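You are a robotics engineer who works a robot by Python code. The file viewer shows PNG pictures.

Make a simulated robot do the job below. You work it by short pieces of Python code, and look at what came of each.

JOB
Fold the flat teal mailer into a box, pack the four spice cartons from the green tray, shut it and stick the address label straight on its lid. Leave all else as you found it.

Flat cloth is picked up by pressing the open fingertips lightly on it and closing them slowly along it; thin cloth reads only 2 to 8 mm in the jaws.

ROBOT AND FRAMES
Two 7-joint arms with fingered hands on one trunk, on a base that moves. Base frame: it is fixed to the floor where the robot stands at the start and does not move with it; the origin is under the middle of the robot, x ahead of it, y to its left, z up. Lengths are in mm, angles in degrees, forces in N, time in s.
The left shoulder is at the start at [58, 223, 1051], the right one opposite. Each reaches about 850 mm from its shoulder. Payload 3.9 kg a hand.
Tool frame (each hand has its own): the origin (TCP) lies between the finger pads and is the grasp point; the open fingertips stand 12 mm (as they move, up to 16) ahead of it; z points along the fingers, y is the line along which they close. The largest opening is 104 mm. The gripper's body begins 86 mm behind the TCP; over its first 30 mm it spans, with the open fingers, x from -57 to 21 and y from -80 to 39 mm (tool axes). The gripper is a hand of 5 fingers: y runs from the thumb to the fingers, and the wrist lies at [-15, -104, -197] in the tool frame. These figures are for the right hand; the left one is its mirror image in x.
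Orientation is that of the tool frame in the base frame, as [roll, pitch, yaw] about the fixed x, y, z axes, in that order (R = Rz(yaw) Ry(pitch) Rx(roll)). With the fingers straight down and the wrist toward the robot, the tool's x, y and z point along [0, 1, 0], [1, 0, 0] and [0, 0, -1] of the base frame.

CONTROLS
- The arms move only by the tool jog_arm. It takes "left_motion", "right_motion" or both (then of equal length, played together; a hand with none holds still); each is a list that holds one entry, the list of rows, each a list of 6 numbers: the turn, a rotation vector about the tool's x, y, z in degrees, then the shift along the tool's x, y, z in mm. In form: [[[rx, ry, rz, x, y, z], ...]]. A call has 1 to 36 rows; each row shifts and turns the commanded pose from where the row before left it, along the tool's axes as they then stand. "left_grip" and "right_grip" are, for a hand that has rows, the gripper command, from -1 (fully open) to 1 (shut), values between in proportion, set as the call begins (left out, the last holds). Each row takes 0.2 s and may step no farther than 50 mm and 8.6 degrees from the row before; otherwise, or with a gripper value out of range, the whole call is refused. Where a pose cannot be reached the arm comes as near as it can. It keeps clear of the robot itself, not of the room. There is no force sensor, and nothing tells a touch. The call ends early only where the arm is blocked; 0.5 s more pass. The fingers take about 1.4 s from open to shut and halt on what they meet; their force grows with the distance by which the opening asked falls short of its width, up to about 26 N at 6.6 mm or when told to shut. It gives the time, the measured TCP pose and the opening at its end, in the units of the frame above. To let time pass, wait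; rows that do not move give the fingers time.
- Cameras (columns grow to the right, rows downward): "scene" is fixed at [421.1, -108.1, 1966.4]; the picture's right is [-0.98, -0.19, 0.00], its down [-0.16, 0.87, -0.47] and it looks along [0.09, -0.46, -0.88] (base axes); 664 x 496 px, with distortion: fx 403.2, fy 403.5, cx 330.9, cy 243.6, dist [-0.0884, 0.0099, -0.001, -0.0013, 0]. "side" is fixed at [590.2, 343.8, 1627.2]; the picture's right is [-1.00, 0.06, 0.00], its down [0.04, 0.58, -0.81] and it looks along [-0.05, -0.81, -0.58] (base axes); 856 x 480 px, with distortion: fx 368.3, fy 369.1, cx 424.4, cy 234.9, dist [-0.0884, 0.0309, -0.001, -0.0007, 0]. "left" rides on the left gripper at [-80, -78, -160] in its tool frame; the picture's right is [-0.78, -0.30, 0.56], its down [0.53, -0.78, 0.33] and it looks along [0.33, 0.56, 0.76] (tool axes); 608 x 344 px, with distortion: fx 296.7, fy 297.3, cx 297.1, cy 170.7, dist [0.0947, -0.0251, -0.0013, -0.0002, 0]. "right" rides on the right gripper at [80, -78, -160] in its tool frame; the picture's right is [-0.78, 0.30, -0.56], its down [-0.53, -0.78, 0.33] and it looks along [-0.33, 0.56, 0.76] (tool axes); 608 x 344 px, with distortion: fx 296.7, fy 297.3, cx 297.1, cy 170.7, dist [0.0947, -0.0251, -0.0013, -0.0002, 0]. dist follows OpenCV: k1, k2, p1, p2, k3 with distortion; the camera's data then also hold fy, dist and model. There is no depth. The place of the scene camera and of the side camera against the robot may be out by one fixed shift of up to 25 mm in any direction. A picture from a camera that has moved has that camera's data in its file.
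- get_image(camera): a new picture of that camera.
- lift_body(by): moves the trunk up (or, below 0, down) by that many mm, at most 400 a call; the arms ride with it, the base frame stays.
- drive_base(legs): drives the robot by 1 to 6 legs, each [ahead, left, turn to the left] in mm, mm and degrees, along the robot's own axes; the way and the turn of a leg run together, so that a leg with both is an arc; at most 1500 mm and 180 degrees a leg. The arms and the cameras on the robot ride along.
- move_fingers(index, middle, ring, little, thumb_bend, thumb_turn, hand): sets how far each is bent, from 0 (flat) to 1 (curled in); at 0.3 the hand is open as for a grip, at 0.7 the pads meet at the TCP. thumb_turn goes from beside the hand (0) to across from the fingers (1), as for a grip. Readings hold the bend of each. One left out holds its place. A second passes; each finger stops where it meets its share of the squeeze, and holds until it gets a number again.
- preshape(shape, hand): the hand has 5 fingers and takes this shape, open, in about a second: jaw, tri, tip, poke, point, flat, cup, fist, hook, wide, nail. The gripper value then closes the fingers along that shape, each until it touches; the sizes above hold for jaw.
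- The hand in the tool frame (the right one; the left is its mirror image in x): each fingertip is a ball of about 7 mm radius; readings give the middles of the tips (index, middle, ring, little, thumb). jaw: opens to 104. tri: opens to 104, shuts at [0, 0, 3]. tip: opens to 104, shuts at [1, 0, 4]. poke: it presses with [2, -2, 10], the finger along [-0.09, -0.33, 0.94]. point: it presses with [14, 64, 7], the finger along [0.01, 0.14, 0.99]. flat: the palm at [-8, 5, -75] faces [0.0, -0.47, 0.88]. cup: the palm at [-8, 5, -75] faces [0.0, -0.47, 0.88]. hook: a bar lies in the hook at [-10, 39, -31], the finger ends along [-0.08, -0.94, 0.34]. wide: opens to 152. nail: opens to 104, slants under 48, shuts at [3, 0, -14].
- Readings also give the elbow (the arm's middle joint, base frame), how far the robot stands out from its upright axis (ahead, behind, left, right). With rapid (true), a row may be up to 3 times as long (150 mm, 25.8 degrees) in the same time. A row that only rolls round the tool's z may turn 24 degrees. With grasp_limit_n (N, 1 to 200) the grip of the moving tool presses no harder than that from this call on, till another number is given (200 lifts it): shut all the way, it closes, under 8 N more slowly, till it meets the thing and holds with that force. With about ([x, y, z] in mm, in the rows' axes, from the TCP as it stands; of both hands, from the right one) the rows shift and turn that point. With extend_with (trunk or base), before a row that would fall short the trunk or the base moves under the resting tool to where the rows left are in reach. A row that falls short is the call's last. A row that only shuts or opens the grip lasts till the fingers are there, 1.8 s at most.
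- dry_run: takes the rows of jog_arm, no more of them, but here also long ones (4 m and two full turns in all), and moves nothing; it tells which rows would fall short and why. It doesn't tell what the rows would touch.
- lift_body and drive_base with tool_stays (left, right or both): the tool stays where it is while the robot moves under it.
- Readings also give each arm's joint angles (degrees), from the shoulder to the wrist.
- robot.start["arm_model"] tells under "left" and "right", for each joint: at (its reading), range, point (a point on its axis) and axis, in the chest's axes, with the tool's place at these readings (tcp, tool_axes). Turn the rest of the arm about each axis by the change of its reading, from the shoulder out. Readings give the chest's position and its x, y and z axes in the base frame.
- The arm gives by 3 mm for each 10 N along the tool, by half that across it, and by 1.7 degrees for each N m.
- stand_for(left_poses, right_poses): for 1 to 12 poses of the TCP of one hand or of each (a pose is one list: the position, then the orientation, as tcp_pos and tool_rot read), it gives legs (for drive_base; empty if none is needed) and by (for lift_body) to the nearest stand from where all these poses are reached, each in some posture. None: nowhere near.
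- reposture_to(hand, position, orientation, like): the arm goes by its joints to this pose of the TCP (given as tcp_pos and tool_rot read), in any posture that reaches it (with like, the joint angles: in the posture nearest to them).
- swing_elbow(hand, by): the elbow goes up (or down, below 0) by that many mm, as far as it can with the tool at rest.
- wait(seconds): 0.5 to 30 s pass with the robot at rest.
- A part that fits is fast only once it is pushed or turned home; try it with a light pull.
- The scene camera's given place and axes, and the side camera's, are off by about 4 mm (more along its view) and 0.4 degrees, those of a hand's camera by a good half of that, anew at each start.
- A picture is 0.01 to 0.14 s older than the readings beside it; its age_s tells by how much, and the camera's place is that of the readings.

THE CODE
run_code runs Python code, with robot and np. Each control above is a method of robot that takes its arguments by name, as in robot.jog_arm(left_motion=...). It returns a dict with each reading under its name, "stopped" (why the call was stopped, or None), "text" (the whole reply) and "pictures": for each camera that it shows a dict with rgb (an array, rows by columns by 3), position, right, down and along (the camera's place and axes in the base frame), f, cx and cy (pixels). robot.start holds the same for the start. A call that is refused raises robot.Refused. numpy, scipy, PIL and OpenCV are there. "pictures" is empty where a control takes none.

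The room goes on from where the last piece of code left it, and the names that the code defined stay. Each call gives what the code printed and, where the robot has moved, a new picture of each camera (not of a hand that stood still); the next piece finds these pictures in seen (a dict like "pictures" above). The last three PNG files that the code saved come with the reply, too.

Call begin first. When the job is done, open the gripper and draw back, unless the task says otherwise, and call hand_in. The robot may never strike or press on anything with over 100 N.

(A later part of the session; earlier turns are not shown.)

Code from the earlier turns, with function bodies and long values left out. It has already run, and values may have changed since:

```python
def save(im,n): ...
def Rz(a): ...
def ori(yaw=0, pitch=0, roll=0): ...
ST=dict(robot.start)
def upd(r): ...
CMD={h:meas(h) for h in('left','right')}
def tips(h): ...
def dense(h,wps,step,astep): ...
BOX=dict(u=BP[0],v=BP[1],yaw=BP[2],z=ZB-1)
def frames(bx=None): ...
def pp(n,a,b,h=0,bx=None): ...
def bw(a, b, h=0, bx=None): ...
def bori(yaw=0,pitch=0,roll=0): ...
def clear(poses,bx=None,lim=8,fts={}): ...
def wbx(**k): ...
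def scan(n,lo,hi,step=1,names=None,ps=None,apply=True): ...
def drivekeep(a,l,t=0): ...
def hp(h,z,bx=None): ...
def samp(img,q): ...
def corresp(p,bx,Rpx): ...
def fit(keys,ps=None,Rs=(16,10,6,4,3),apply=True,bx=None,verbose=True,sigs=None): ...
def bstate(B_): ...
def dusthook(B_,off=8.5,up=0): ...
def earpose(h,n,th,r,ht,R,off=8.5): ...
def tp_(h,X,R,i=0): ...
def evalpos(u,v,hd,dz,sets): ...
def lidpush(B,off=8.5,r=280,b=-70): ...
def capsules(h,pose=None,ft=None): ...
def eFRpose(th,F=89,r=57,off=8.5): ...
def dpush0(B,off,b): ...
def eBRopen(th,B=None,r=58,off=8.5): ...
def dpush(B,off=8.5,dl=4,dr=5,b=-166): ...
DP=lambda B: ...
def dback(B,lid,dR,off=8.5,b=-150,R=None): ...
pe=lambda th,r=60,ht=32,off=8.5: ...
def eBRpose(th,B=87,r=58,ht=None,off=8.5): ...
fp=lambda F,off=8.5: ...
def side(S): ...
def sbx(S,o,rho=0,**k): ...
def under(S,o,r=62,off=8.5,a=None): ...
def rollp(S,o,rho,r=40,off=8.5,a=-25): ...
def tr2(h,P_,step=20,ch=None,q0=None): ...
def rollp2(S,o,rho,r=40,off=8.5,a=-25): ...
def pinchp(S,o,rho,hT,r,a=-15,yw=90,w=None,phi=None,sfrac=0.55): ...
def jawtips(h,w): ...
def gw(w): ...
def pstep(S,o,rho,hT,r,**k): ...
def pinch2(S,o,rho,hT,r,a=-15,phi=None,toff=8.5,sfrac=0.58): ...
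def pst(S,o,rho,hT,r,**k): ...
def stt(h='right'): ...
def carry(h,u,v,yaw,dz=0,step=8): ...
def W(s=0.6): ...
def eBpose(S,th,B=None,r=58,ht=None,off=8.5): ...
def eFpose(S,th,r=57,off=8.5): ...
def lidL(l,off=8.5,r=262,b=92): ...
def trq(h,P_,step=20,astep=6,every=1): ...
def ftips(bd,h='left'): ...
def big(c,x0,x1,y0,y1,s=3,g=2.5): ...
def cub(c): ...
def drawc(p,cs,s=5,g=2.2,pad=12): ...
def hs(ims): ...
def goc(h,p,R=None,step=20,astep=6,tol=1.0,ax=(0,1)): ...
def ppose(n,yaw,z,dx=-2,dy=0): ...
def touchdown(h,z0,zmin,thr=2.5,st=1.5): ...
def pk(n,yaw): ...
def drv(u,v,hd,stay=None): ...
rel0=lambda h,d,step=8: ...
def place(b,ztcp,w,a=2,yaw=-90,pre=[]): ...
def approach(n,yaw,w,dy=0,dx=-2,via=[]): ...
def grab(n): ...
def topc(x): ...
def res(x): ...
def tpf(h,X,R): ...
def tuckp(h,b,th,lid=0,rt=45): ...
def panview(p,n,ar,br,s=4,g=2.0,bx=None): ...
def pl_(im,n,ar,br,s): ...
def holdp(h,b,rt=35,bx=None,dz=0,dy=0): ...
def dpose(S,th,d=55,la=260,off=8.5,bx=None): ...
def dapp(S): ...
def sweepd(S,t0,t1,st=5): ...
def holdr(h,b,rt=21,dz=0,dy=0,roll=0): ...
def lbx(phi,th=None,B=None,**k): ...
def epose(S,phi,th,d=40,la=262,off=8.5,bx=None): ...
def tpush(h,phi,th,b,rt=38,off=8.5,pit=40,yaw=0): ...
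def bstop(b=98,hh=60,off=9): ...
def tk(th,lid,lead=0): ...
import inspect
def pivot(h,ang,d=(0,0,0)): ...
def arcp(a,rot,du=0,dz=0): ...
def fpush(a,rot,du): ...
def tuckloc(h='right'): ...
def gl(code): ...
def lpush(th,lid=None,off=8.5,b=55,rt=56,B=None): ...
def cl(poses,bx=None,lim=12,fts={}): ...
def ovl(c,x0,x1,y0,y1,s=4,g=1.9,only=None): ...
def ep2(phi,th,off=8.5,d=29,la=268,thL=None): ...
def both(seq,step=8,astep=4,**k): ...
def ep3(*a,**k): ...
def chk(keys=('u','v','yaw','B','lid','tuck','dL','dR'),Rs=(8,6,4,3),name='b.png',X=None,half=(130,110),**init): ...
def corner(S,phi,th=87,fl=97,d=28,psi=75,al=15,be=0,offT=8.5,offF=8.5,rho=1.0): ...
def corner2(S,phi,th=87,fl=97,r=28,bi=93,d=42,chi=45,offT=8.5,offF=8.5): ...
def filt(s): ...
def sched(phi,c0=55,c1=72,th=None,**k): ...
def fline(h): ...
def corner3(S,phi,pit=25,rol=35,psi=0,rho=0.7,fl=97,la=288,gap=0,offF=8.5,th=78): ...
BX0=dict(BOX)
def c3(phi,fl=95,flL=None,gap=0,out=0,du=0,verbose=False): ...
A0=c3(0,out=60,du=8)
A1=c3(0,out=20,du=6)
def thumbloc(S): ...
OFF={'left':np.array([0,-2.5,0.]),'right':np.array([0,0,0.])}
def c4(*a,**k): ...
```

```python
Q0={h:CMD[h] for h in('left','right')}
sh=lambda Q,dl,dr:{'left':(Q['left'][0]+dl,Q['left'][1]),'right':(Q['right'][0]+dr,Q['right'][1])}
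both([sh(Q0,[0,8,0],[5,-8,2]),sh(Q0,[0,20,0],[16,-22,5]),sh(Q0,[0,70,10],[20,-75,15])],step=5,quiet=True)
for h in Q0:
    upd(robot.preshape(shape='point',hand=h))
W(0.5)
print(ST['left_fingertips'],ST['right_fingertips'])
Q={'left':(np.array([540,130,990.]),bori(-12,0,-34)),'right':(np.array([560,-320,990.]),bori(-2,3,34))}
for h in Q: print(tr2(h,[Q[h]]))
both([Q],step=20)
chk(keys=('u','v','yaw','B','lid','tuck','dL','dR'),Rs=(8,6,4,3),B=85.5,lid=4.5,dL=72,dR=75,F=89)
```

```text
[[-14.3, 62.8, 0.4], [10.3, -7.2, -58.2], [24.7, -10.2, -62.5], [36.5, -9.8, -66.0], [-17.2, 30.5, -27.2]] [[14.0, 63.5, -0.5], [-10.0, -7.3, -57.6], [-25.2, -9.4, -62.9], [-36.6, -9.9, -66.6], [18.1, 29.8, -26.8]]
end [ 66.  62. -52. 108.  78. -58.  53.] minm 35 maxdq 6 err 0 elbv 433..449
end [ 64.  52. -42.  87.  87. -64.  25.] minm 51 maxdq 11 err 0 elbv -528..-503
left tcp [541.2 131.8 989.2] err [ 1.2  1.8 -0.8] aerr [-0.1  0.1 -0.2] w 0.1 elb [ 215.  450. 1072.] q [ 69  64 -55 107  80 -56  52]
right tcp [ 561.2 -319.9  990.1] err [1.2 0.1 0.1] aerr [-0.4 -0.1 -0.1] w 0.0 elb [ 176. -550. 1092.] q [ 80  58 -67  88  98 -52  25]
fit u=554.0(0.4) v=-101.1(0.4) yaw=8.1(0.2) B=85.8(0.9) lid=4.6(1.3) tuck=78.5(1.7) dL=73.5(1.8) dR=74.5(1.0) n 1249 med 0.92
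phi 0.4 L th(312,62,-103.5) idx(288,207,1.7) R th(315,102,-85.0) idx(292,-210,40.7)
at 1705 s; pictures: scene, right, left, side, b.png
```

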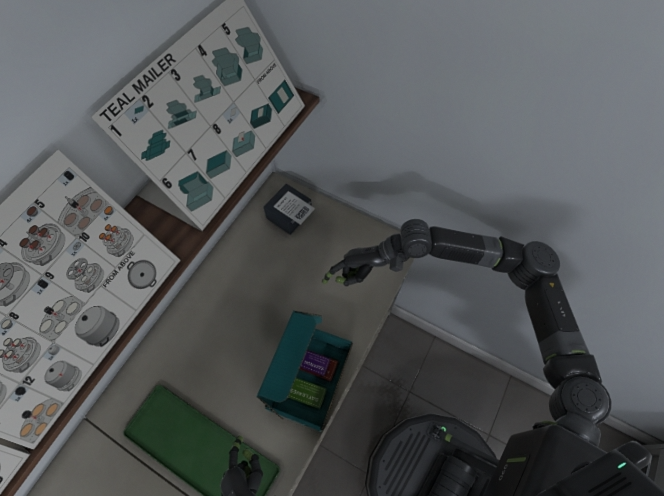

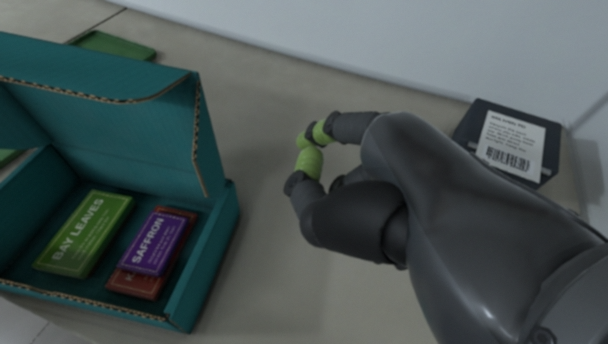

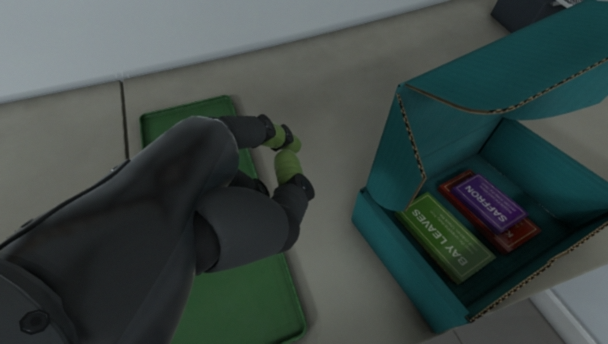

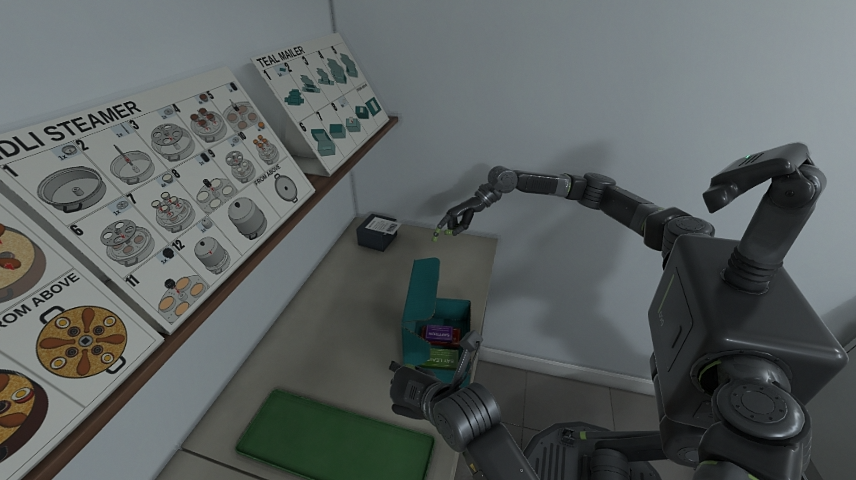

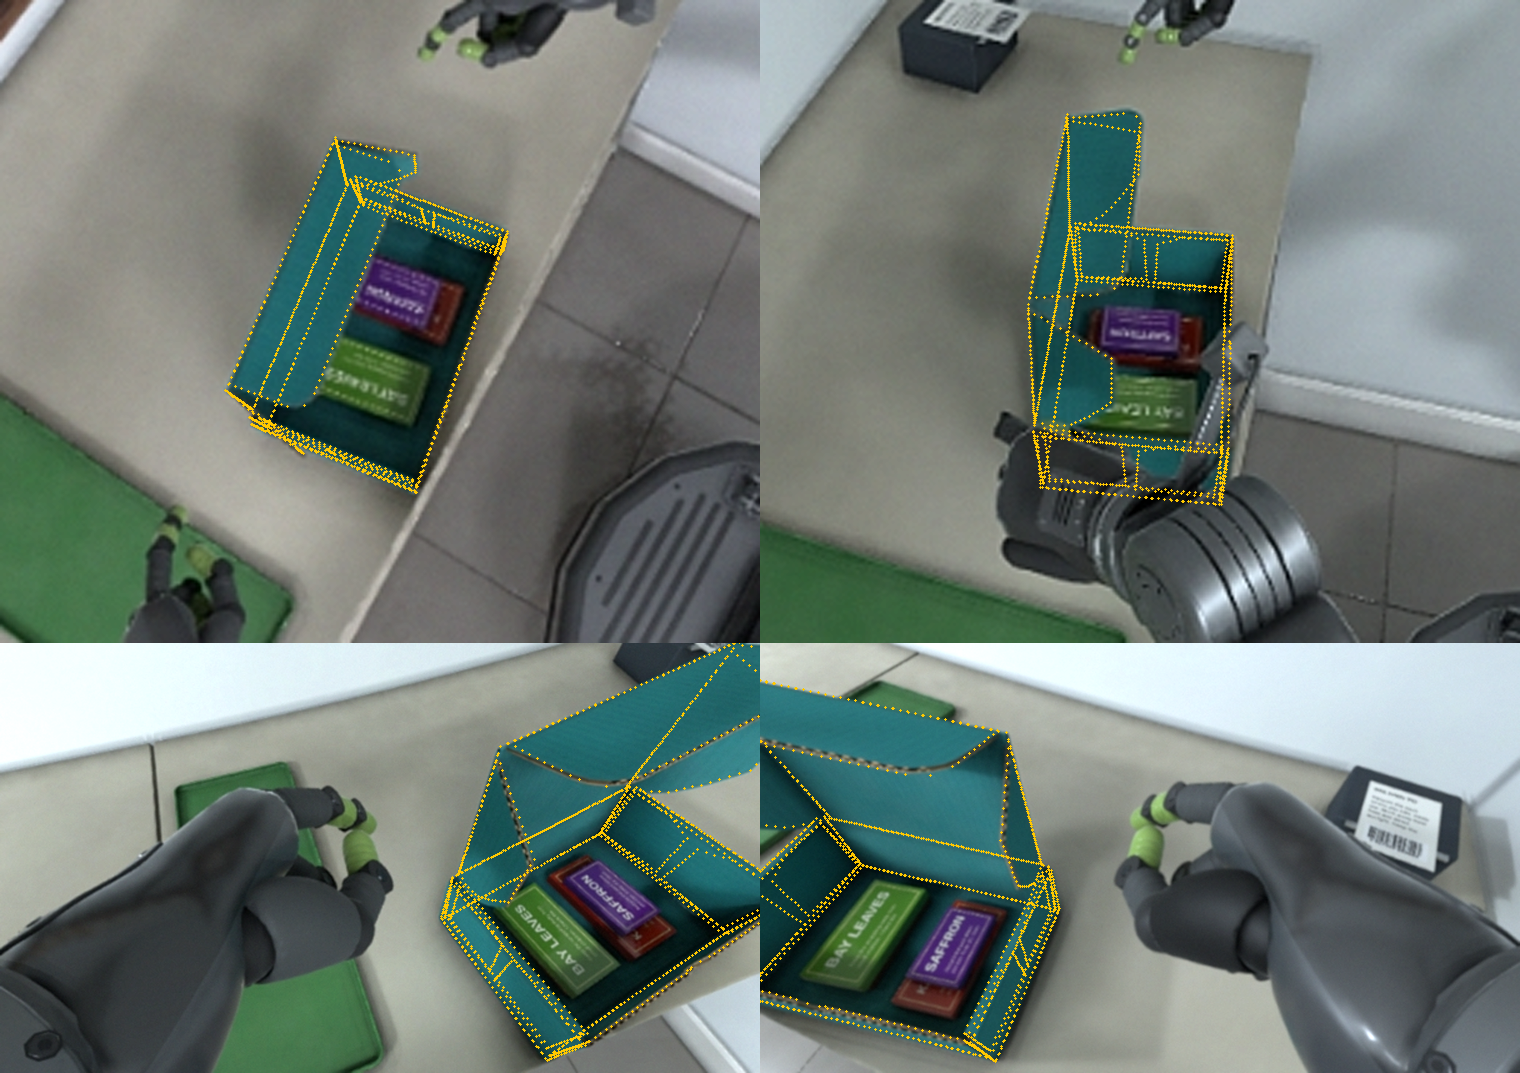

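```python
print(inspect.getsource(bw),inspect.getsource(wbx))
def fpose(bx,gap=0,hh=42,b=98):
    Q={}
    for S in 'LR':
        h,sg=side(S);Q[h]=tpf(h,pp('F',-76-hh,sg*b,-8.5-gap,bx),ori(-sg*8,15,-sg*28))
    return Q
print(pp('F',-76-42,0,0),pp('F',-76-42,0,-10))
F0=fpose(wbx(),18,hh=120);F1=fpose(wbx(),18);F2=fpose(wbx(),0);F3=fpose(wbx(u=570,yaw=1,v=-99));F4=fpose(wbx(u=588,yaw=0,v=-99))
M={'left':(np.array([440,90,960.]),ori(-8,8,-30)),'right':(np.array([450,-290,960.]),ori(8,8,30))}
for h in M: print(tr2(h,[M[h],F0[h],F1[h],F2[h],F3[h],F4[h]]))
for Q in(M,F0,F1,F2): print(Q['left'][0].round(0),Q['right'][0].round(0),clear(Q,lim=15))
```

```text
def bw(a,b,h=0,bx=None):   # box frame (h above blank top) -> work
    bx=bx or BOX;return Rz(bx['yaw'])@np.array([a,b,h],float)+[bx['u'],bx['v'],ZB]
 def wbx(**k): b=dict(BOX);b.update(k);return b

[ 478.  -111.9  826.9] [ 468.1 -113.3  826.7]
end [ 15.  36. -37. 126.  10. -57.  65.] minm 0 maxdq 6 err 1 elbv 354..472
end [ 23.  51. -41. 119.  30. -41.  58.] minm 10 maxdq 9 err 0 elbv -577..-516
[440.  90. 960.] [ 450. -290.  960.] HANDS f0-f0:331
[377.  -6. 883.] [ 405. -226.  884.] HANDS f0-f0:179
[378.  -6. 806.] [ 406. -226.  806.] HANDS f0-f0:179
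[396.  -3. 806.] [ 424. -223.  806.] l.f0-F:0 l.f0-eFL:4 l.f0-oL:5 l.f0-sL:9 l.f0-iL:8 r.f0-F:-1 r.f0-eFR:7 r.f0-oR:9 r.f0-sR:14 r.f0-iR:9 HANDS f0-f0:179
at 1705 s; pictures: none, as the robot has not moved
```

```python
def fpose(bx,gap=0,hh=42,b=98):
    Q={}
    for S in 'LR':
        h,sg=side(S);Q[h]=tpf(h,pp('F',-76-hh,sg*b,-8.5-gap,bx),ori(-sg*8,-8,-sg*32))
    return Q
F0=fpose(wbx(),18,hh=115);F1=fpose(wbx(),18);F2=fpose(wbx(),0);F3=fpose(wbx(u=570,yaw=1,v=-99));F4=fpose(wbx(u=588,yaw=0,v=-99))
M={'left':(np.array([440,80,940.]),ori(-8,-8,-32)),'right':(np.array([450,-290,940.]),ori(8,-8,32))}
ok=[tr2(h,[M[h],F0[h],F1[h],F2[h],F3[h],F4[h]]) for h in M];print(ok)
for Q in(M,F0,F1,F2): print(Q['left'][0].round(0),Q['right'][0].round(0),clear(Q,lim=15))
assert all('err 0' in s for s in ok)
both([M,F0,F1],step=20)
both([F2,F3,F4],step=4)
both([fpose(wbx(u=588,yaw=0,v=-99),20),fpose(wbx(u=588,yaw=0,v=-99),25,hh=130,b=150)],step=12,quiet=True)
chk(keys=('u','v','yaw','B','lid','tuck','dL','dR'),Rs=(10,8,6,4,3),u=587,v=-100,yaw=0.5)
```

```text
['end [ 46.  51. -57. 117.  55. -54.  63.] minm 9 maxdq 4 err 0 elbv 410..457', 'end [ 47.  54. -53. 107.  75. -53.  36.] minm 25 maxdq 10 err 0 elbv -562..-531']
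[440.  80. 940.] [ 450. -290.  940.] HANDS f0-f0:303
[377.   6. 899.] [ 405. -238.  900.] HANDS f0-f0:179
[379.   6. 827.] [ 406. -238.  827.] l.f0-F:7 l.f0-eFL:7 l.f0-oL:6 l.f0-sL:11 l.f0-iL:12 r.f0-F:12 r.f0-eFR:12 r.f0-oR:11 HANDS f0-f0:179
[396.   9. 827.] [ 424. -235.  827.] l.f0-F:-8 l.f0-eFL:-8 l.f0-oL:-9 l.f0-sL:-6 l.f0-iL:-3 r.f0-F:-4 r.f0-eFR:-4 r.f0-oR:-5 r.f0-sR:-1 r.f0-iR:0 HANDS f0-f0:179
left tcp [378.2   7.  825.9] err [-0.3  0.7 -0.6] aerr [-0.2 -0.1 -0.1] w 0.1 elb [214. 426. 996.] q [ 49  56 -68 129  43 -53  79]
right tcp [ 405.1 -238.4  826.4] err [-1.2 -0.8 -0.2] aerr [ 0.  -0.2  0.1] w 0.0 elb [ 122. -567. 1052.] q [ 62  65 -77 114  78 -39  41]
left tcp [444.   24.8 828. ] err [0.7 0.8 1.2] aerr [-0.2 -0.1  0.2] w 95.9 elb [ 231.  421. 1008.] q [ 55  55 -68 117  56 -48  67]
right tcp [ 445.4 -222.3  825.4] err [ 2.  -0.3 -1.5] aerr [-0.2 -0.1 -0.2] w 0.0 elb [ 155. -547. 1039.] q [ 64  58 -76 107  80 -41  40]
fit u=592.1(0.3) v=-96.5(0.5) yaw=0.2(0.2) B=88.0(1.2) lid=1.3(1.9) tuck=80.7(3.6) dL=73.9(1.2) dR=74.7(1.2) n 1147 med 0.91
phi -0.7 L th(230,227,5.9) idx(202,150,194.3) R th(231,230,3.1) idx(203,-151,195.4)
at 1716 s; pictures: scene, right, left, side, b.png
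```

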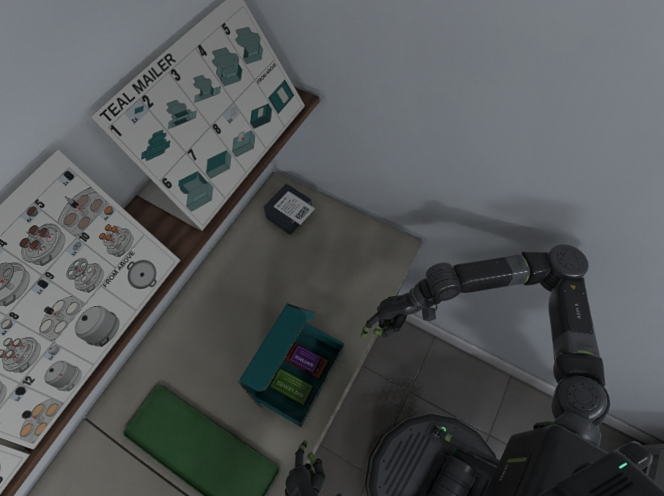

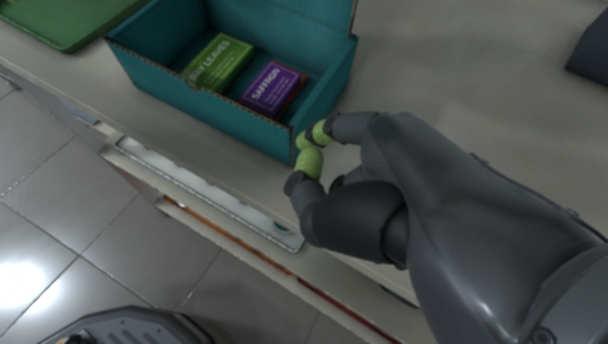

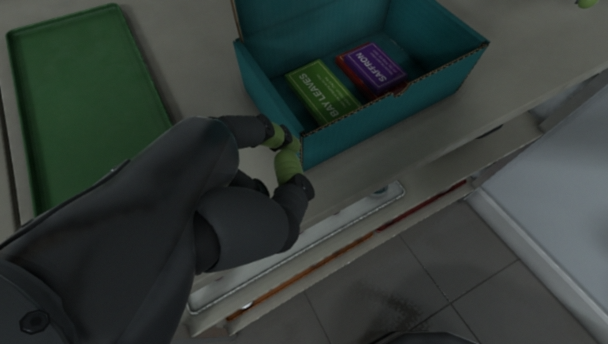

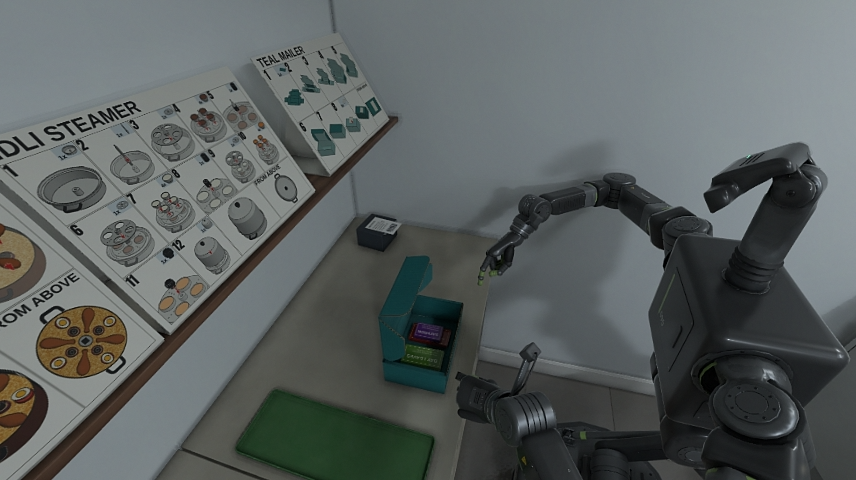

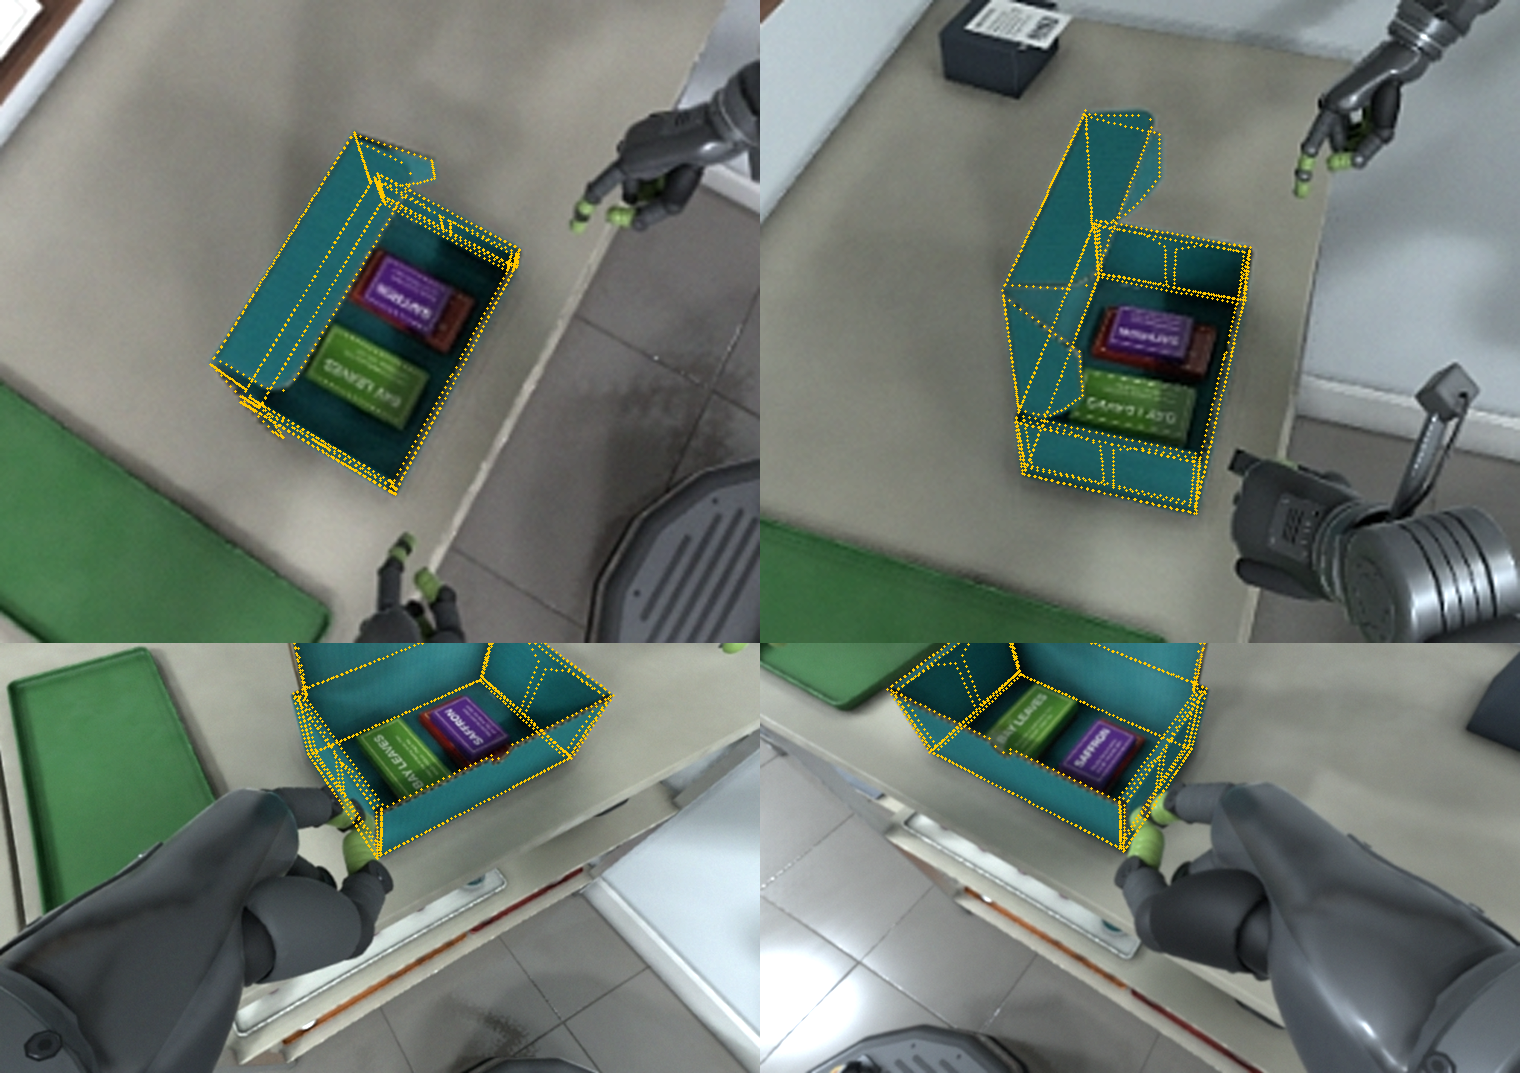

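```python
BOX.update(u=590.5,B=86,lid=3.5,tuck=78)
BX0=dict(BOX)
OFF={'left':np.array([0,-2.,0.]),'right':np.array([0,0,0.])}
def ep4(th,off=8.5,d=42,la=250,thL=None,phi=0):
    Q=ep3(phi,th,off=off,d=d,la=la,thL=thL);return {h:(Q[h][0]+OFF[h],Q[h][1]) for h in Q}
def flaploc(S):
    h,sg=side(S);R_,t_=frames()['d'+S];x=(tips(h)[0]-t_)@R_;return '(%d,%d,%.1f)'%(x[0],sg*x[1]-110,x[2])
seq=[ep4(74,45),ep4(74,14)]+[ep4(t) for t in(78,88,98,108,119)]
for h in('left','right'): print(tr2(h,[q[h] for q in seq]))
for q in dense('left',[seq[0]['left']],40,10): print(clear({'left':q},lim=15),end='|')
print();print(clear(seq[-1],lbx(0,78,dL=119,dR=119),lim=15))
both(seq[:1],step=20,quiet=True);both(seq[1:2],step=8,quiet=True);both(seq[2:],step=3)
chk(keys=('u','v','yaw','lid','dL','dR'),Rs=(10,8,6,4,3),dL=115,dR=115)
```

```text
end [ 69.  44. -59. 100.  67. -57.  61.] minm 20 maxdq 3 err 0 elbv 377..458
end [ 67.  42. -53.  88.  80. -59.  37.] minm 33 maxdq 9 err 0 elbv -568..-488
|||||
l.f0-dL:-1 r.f0-dR:-1 HANDS f0-f0:177
left tcp [567.5  17.8 953.4] err [-1.   1.4  1. ] aerr [-0.2  0.   0.1] w 0.1 elb [ 288.  385. 1044.] q [ 71  46 -62 101  68 -55  62]
right tcp [ 570.6 -211.   951.1] err [ 1.2  0.7 -1.3] aerr [-0.2  0.1 -0.1] w 95.8 elb [ 226. -506. 1075.] q [ 79  46 -72  88  89 -49  39]
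fit u=594.7(0.3) v=-98.5(0.4) yaw=0.5(0.2) lid=2.7(0.2) dL=116.6(1.1) dR=115.7(1.4) n 1148 med 0.95
phi -1.3 L (249,49,-11.4) R (247,50,-7.0)
at 1724 s; pictures: scene, right, left, side, b.png
```

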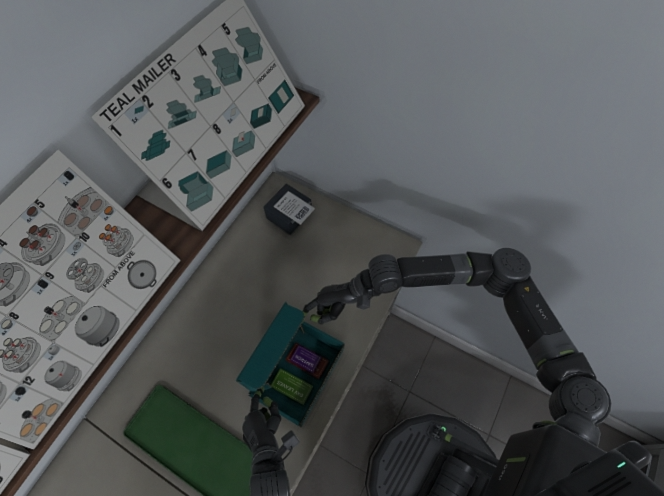

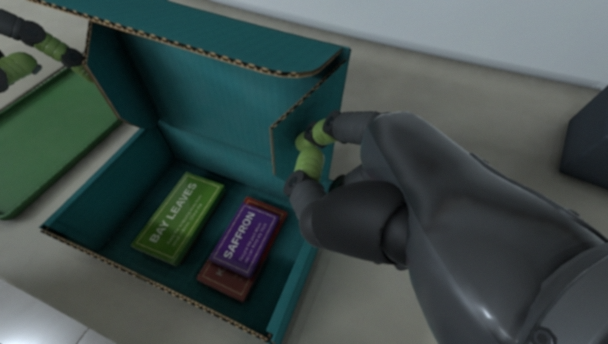

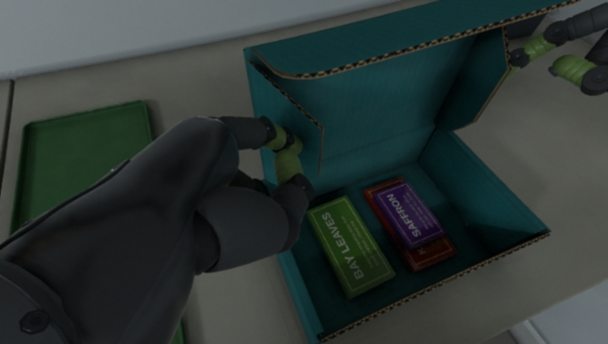

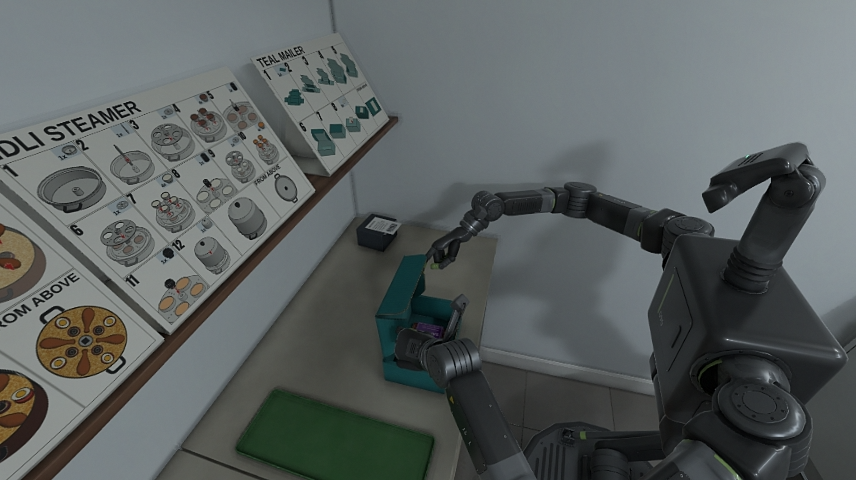

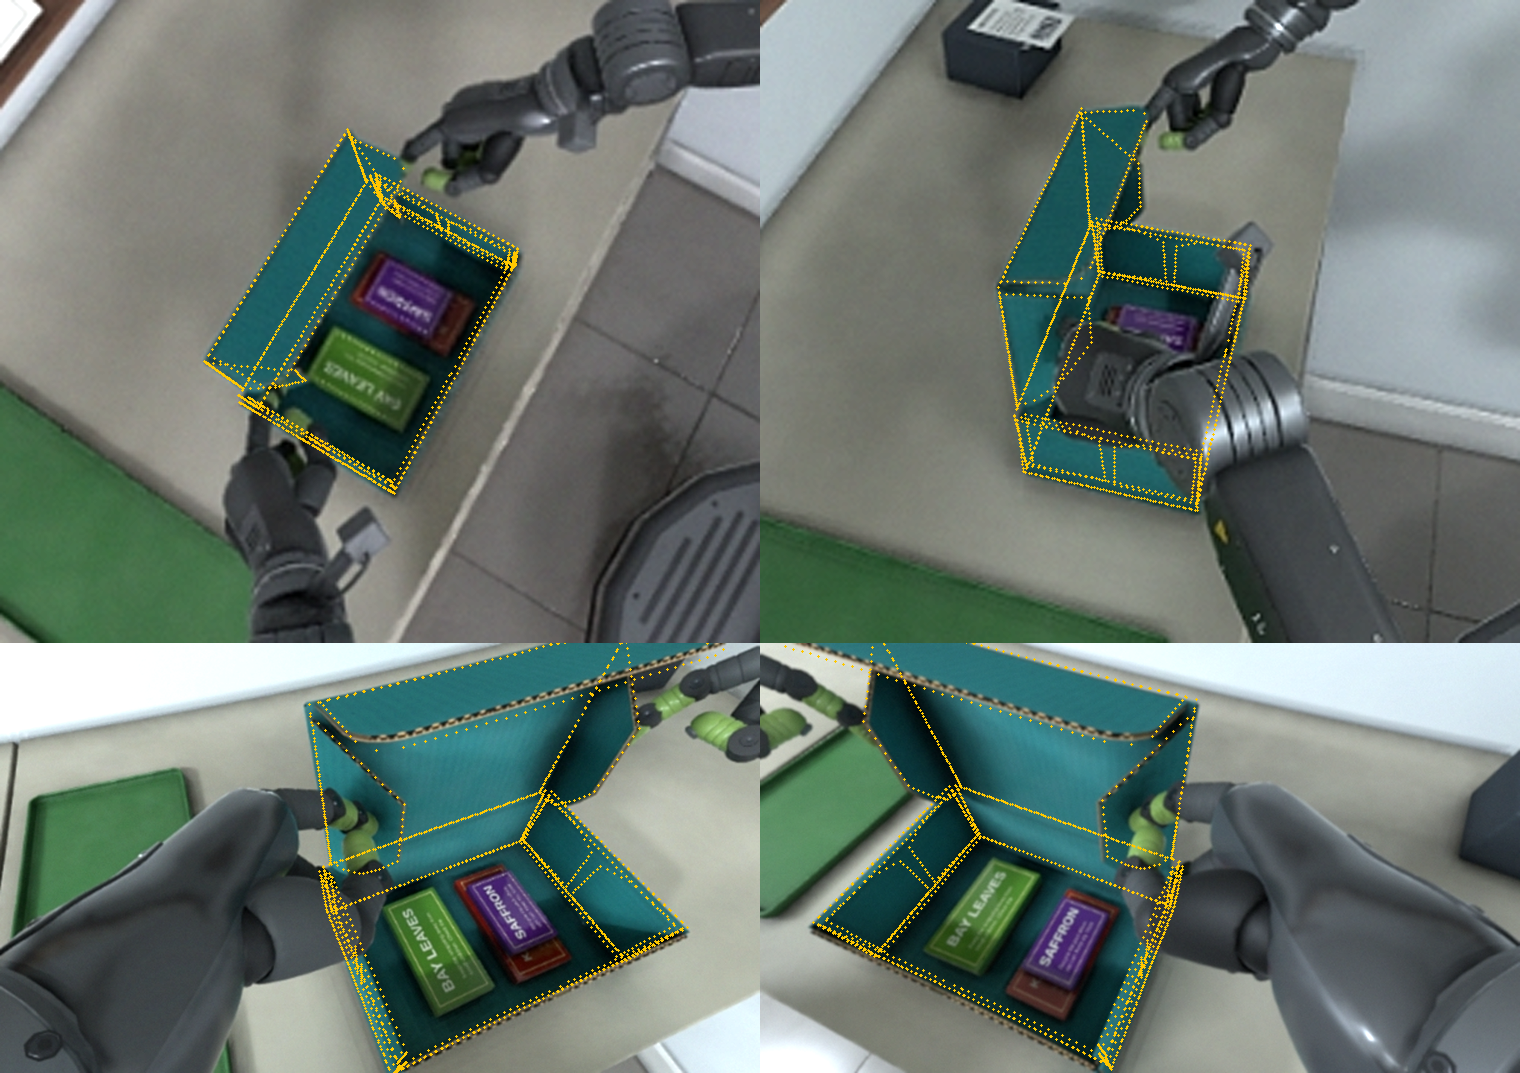

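```python
both([ep4(t) for t in(108,98,88)]+[ep4(85,30)],step=5,quiet=True)
chk(keys=('u','v','yaw','lid','dL','dR','tuck'),Rs=(10,8,6,4,3),dL=92,dR=92,u=591,lid=3)
scan('dL',70,110,1,apply=False);scan('dR',70,110,1,apply=False)
```

```text
fit u=595.4(0.3) v=-98.4(0.4) yaw=-0.0(0.2) lid=1.8(0.2) dL=79.6(1.2) dR=81.3(1.4) tuck=74.6(0.8) n 1302 med 1.01
phi -2.2 L (249,54,-26.2) R (247,51,-24.3)
scan dL [(79.0, 21.9), (98.0, 5.2)]
scan dR [(81.0, 26.8)]
at 1727 s; pictures: scene, right, left, side, b.png
```

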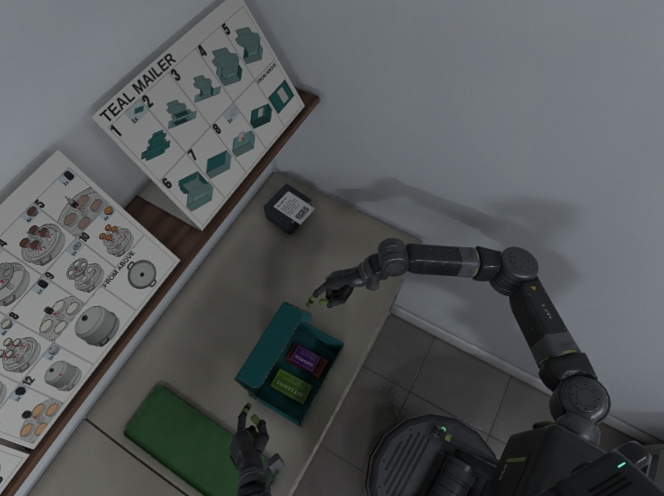

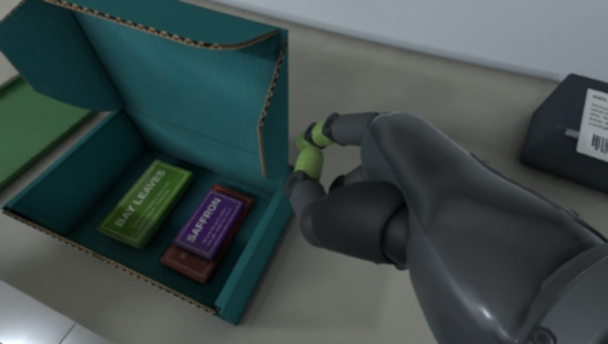

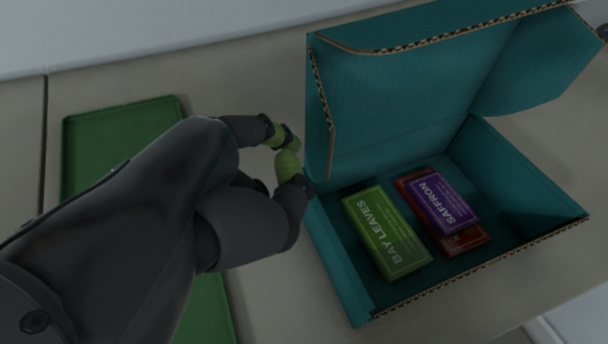

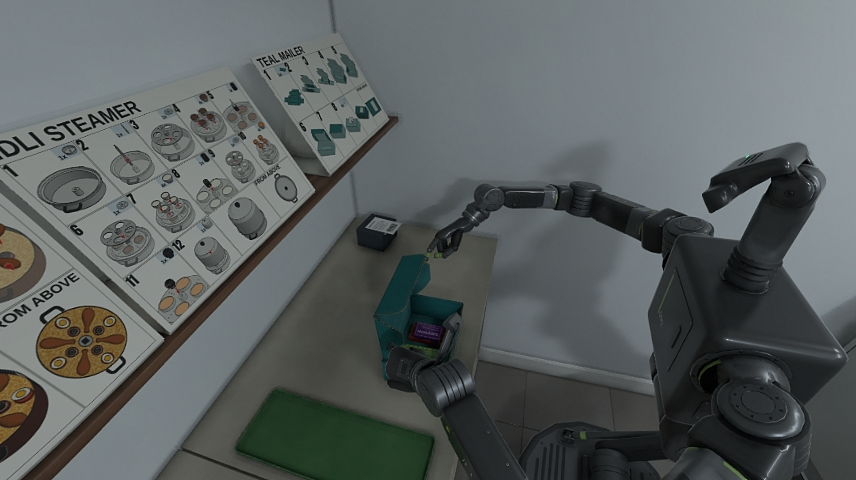

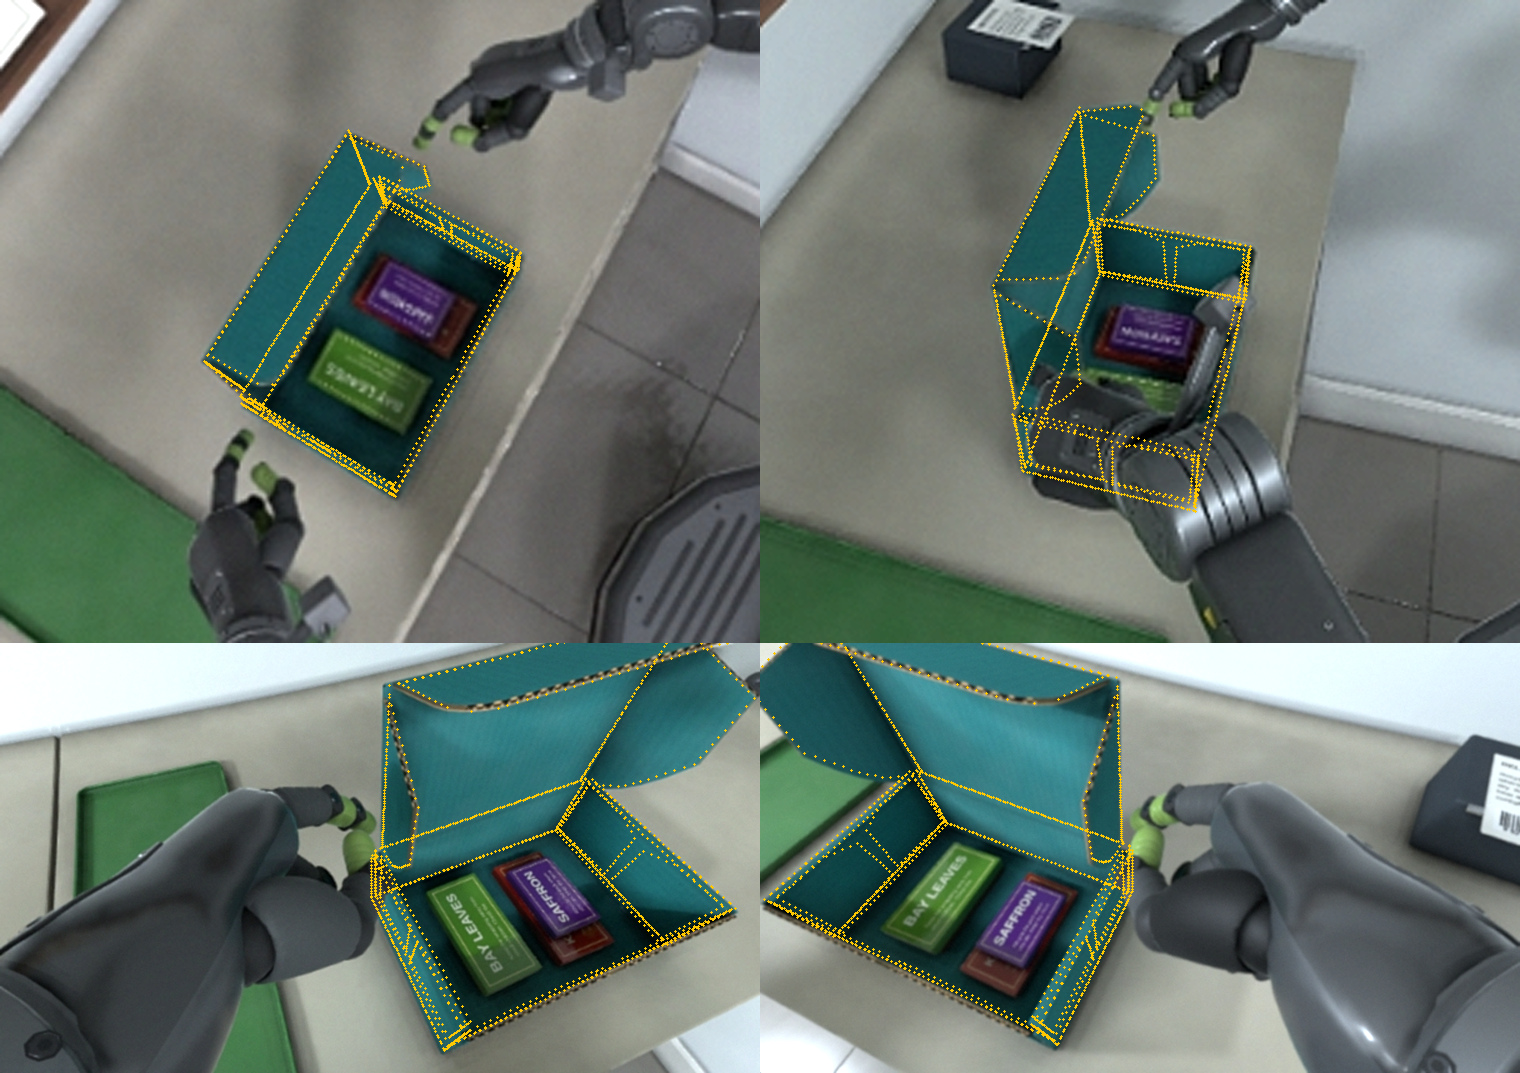

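```python
BX0.update(u=595.4,v=-97.5,yaw=0.2)
both([ep4(80,12,phi=-1.5)],step=6,quiet=True)
both([ep4(t,phi=-1.5) for t in(88,98,108,118)],step=3,quiet=True)
chk(keys=('u','v','yaw','lid','dL','dR'),Rs=(10,8,6,4,3),dL=115,dR=115,name='a.png')
W(20)
both([ep4(t,phi=-1.5) for t in(108,98,88)]+[ep4(85,30,phi=-1.5)],step=5,quiet=True)
chk(keys=('u','v','yaw','lid','dL','dR','tuck'),Rs=(10,8,6,4,3),dL=88,dR=88)
scan('dL',70,110,1,apply=False);scan('dR',70,110,1,apply=False)
```

```text
fit u=594.6(0.3) v=-98.2(0.4) yaw=0.1(0.2) lid=1.2(0.2) dL=119.2(1.1) dR=117.3(1.1) n 1269 med 0.95
phi -2.8 L (249,43,-10.9) R (250,41,-9.1)
fit u=609.7(0.4) v=-98.7(0.5) yaw=0.6(0.2) lid=1.9(0.3) dL=91.5(1.2) dR=89.0(1.2) tuck=74.7(0.8) n 1214 med 1.08
phi -2.1 L (247,55,-36.5) R (250,53,-31.3)
scan dL [(89.0, 21.4), (110.0, 3.2)]
scan dR [(89.0, 29.6), (70.0, 5.2)]
at 1754 s; pictures: scene, right, left, side, a.png, b.png
```

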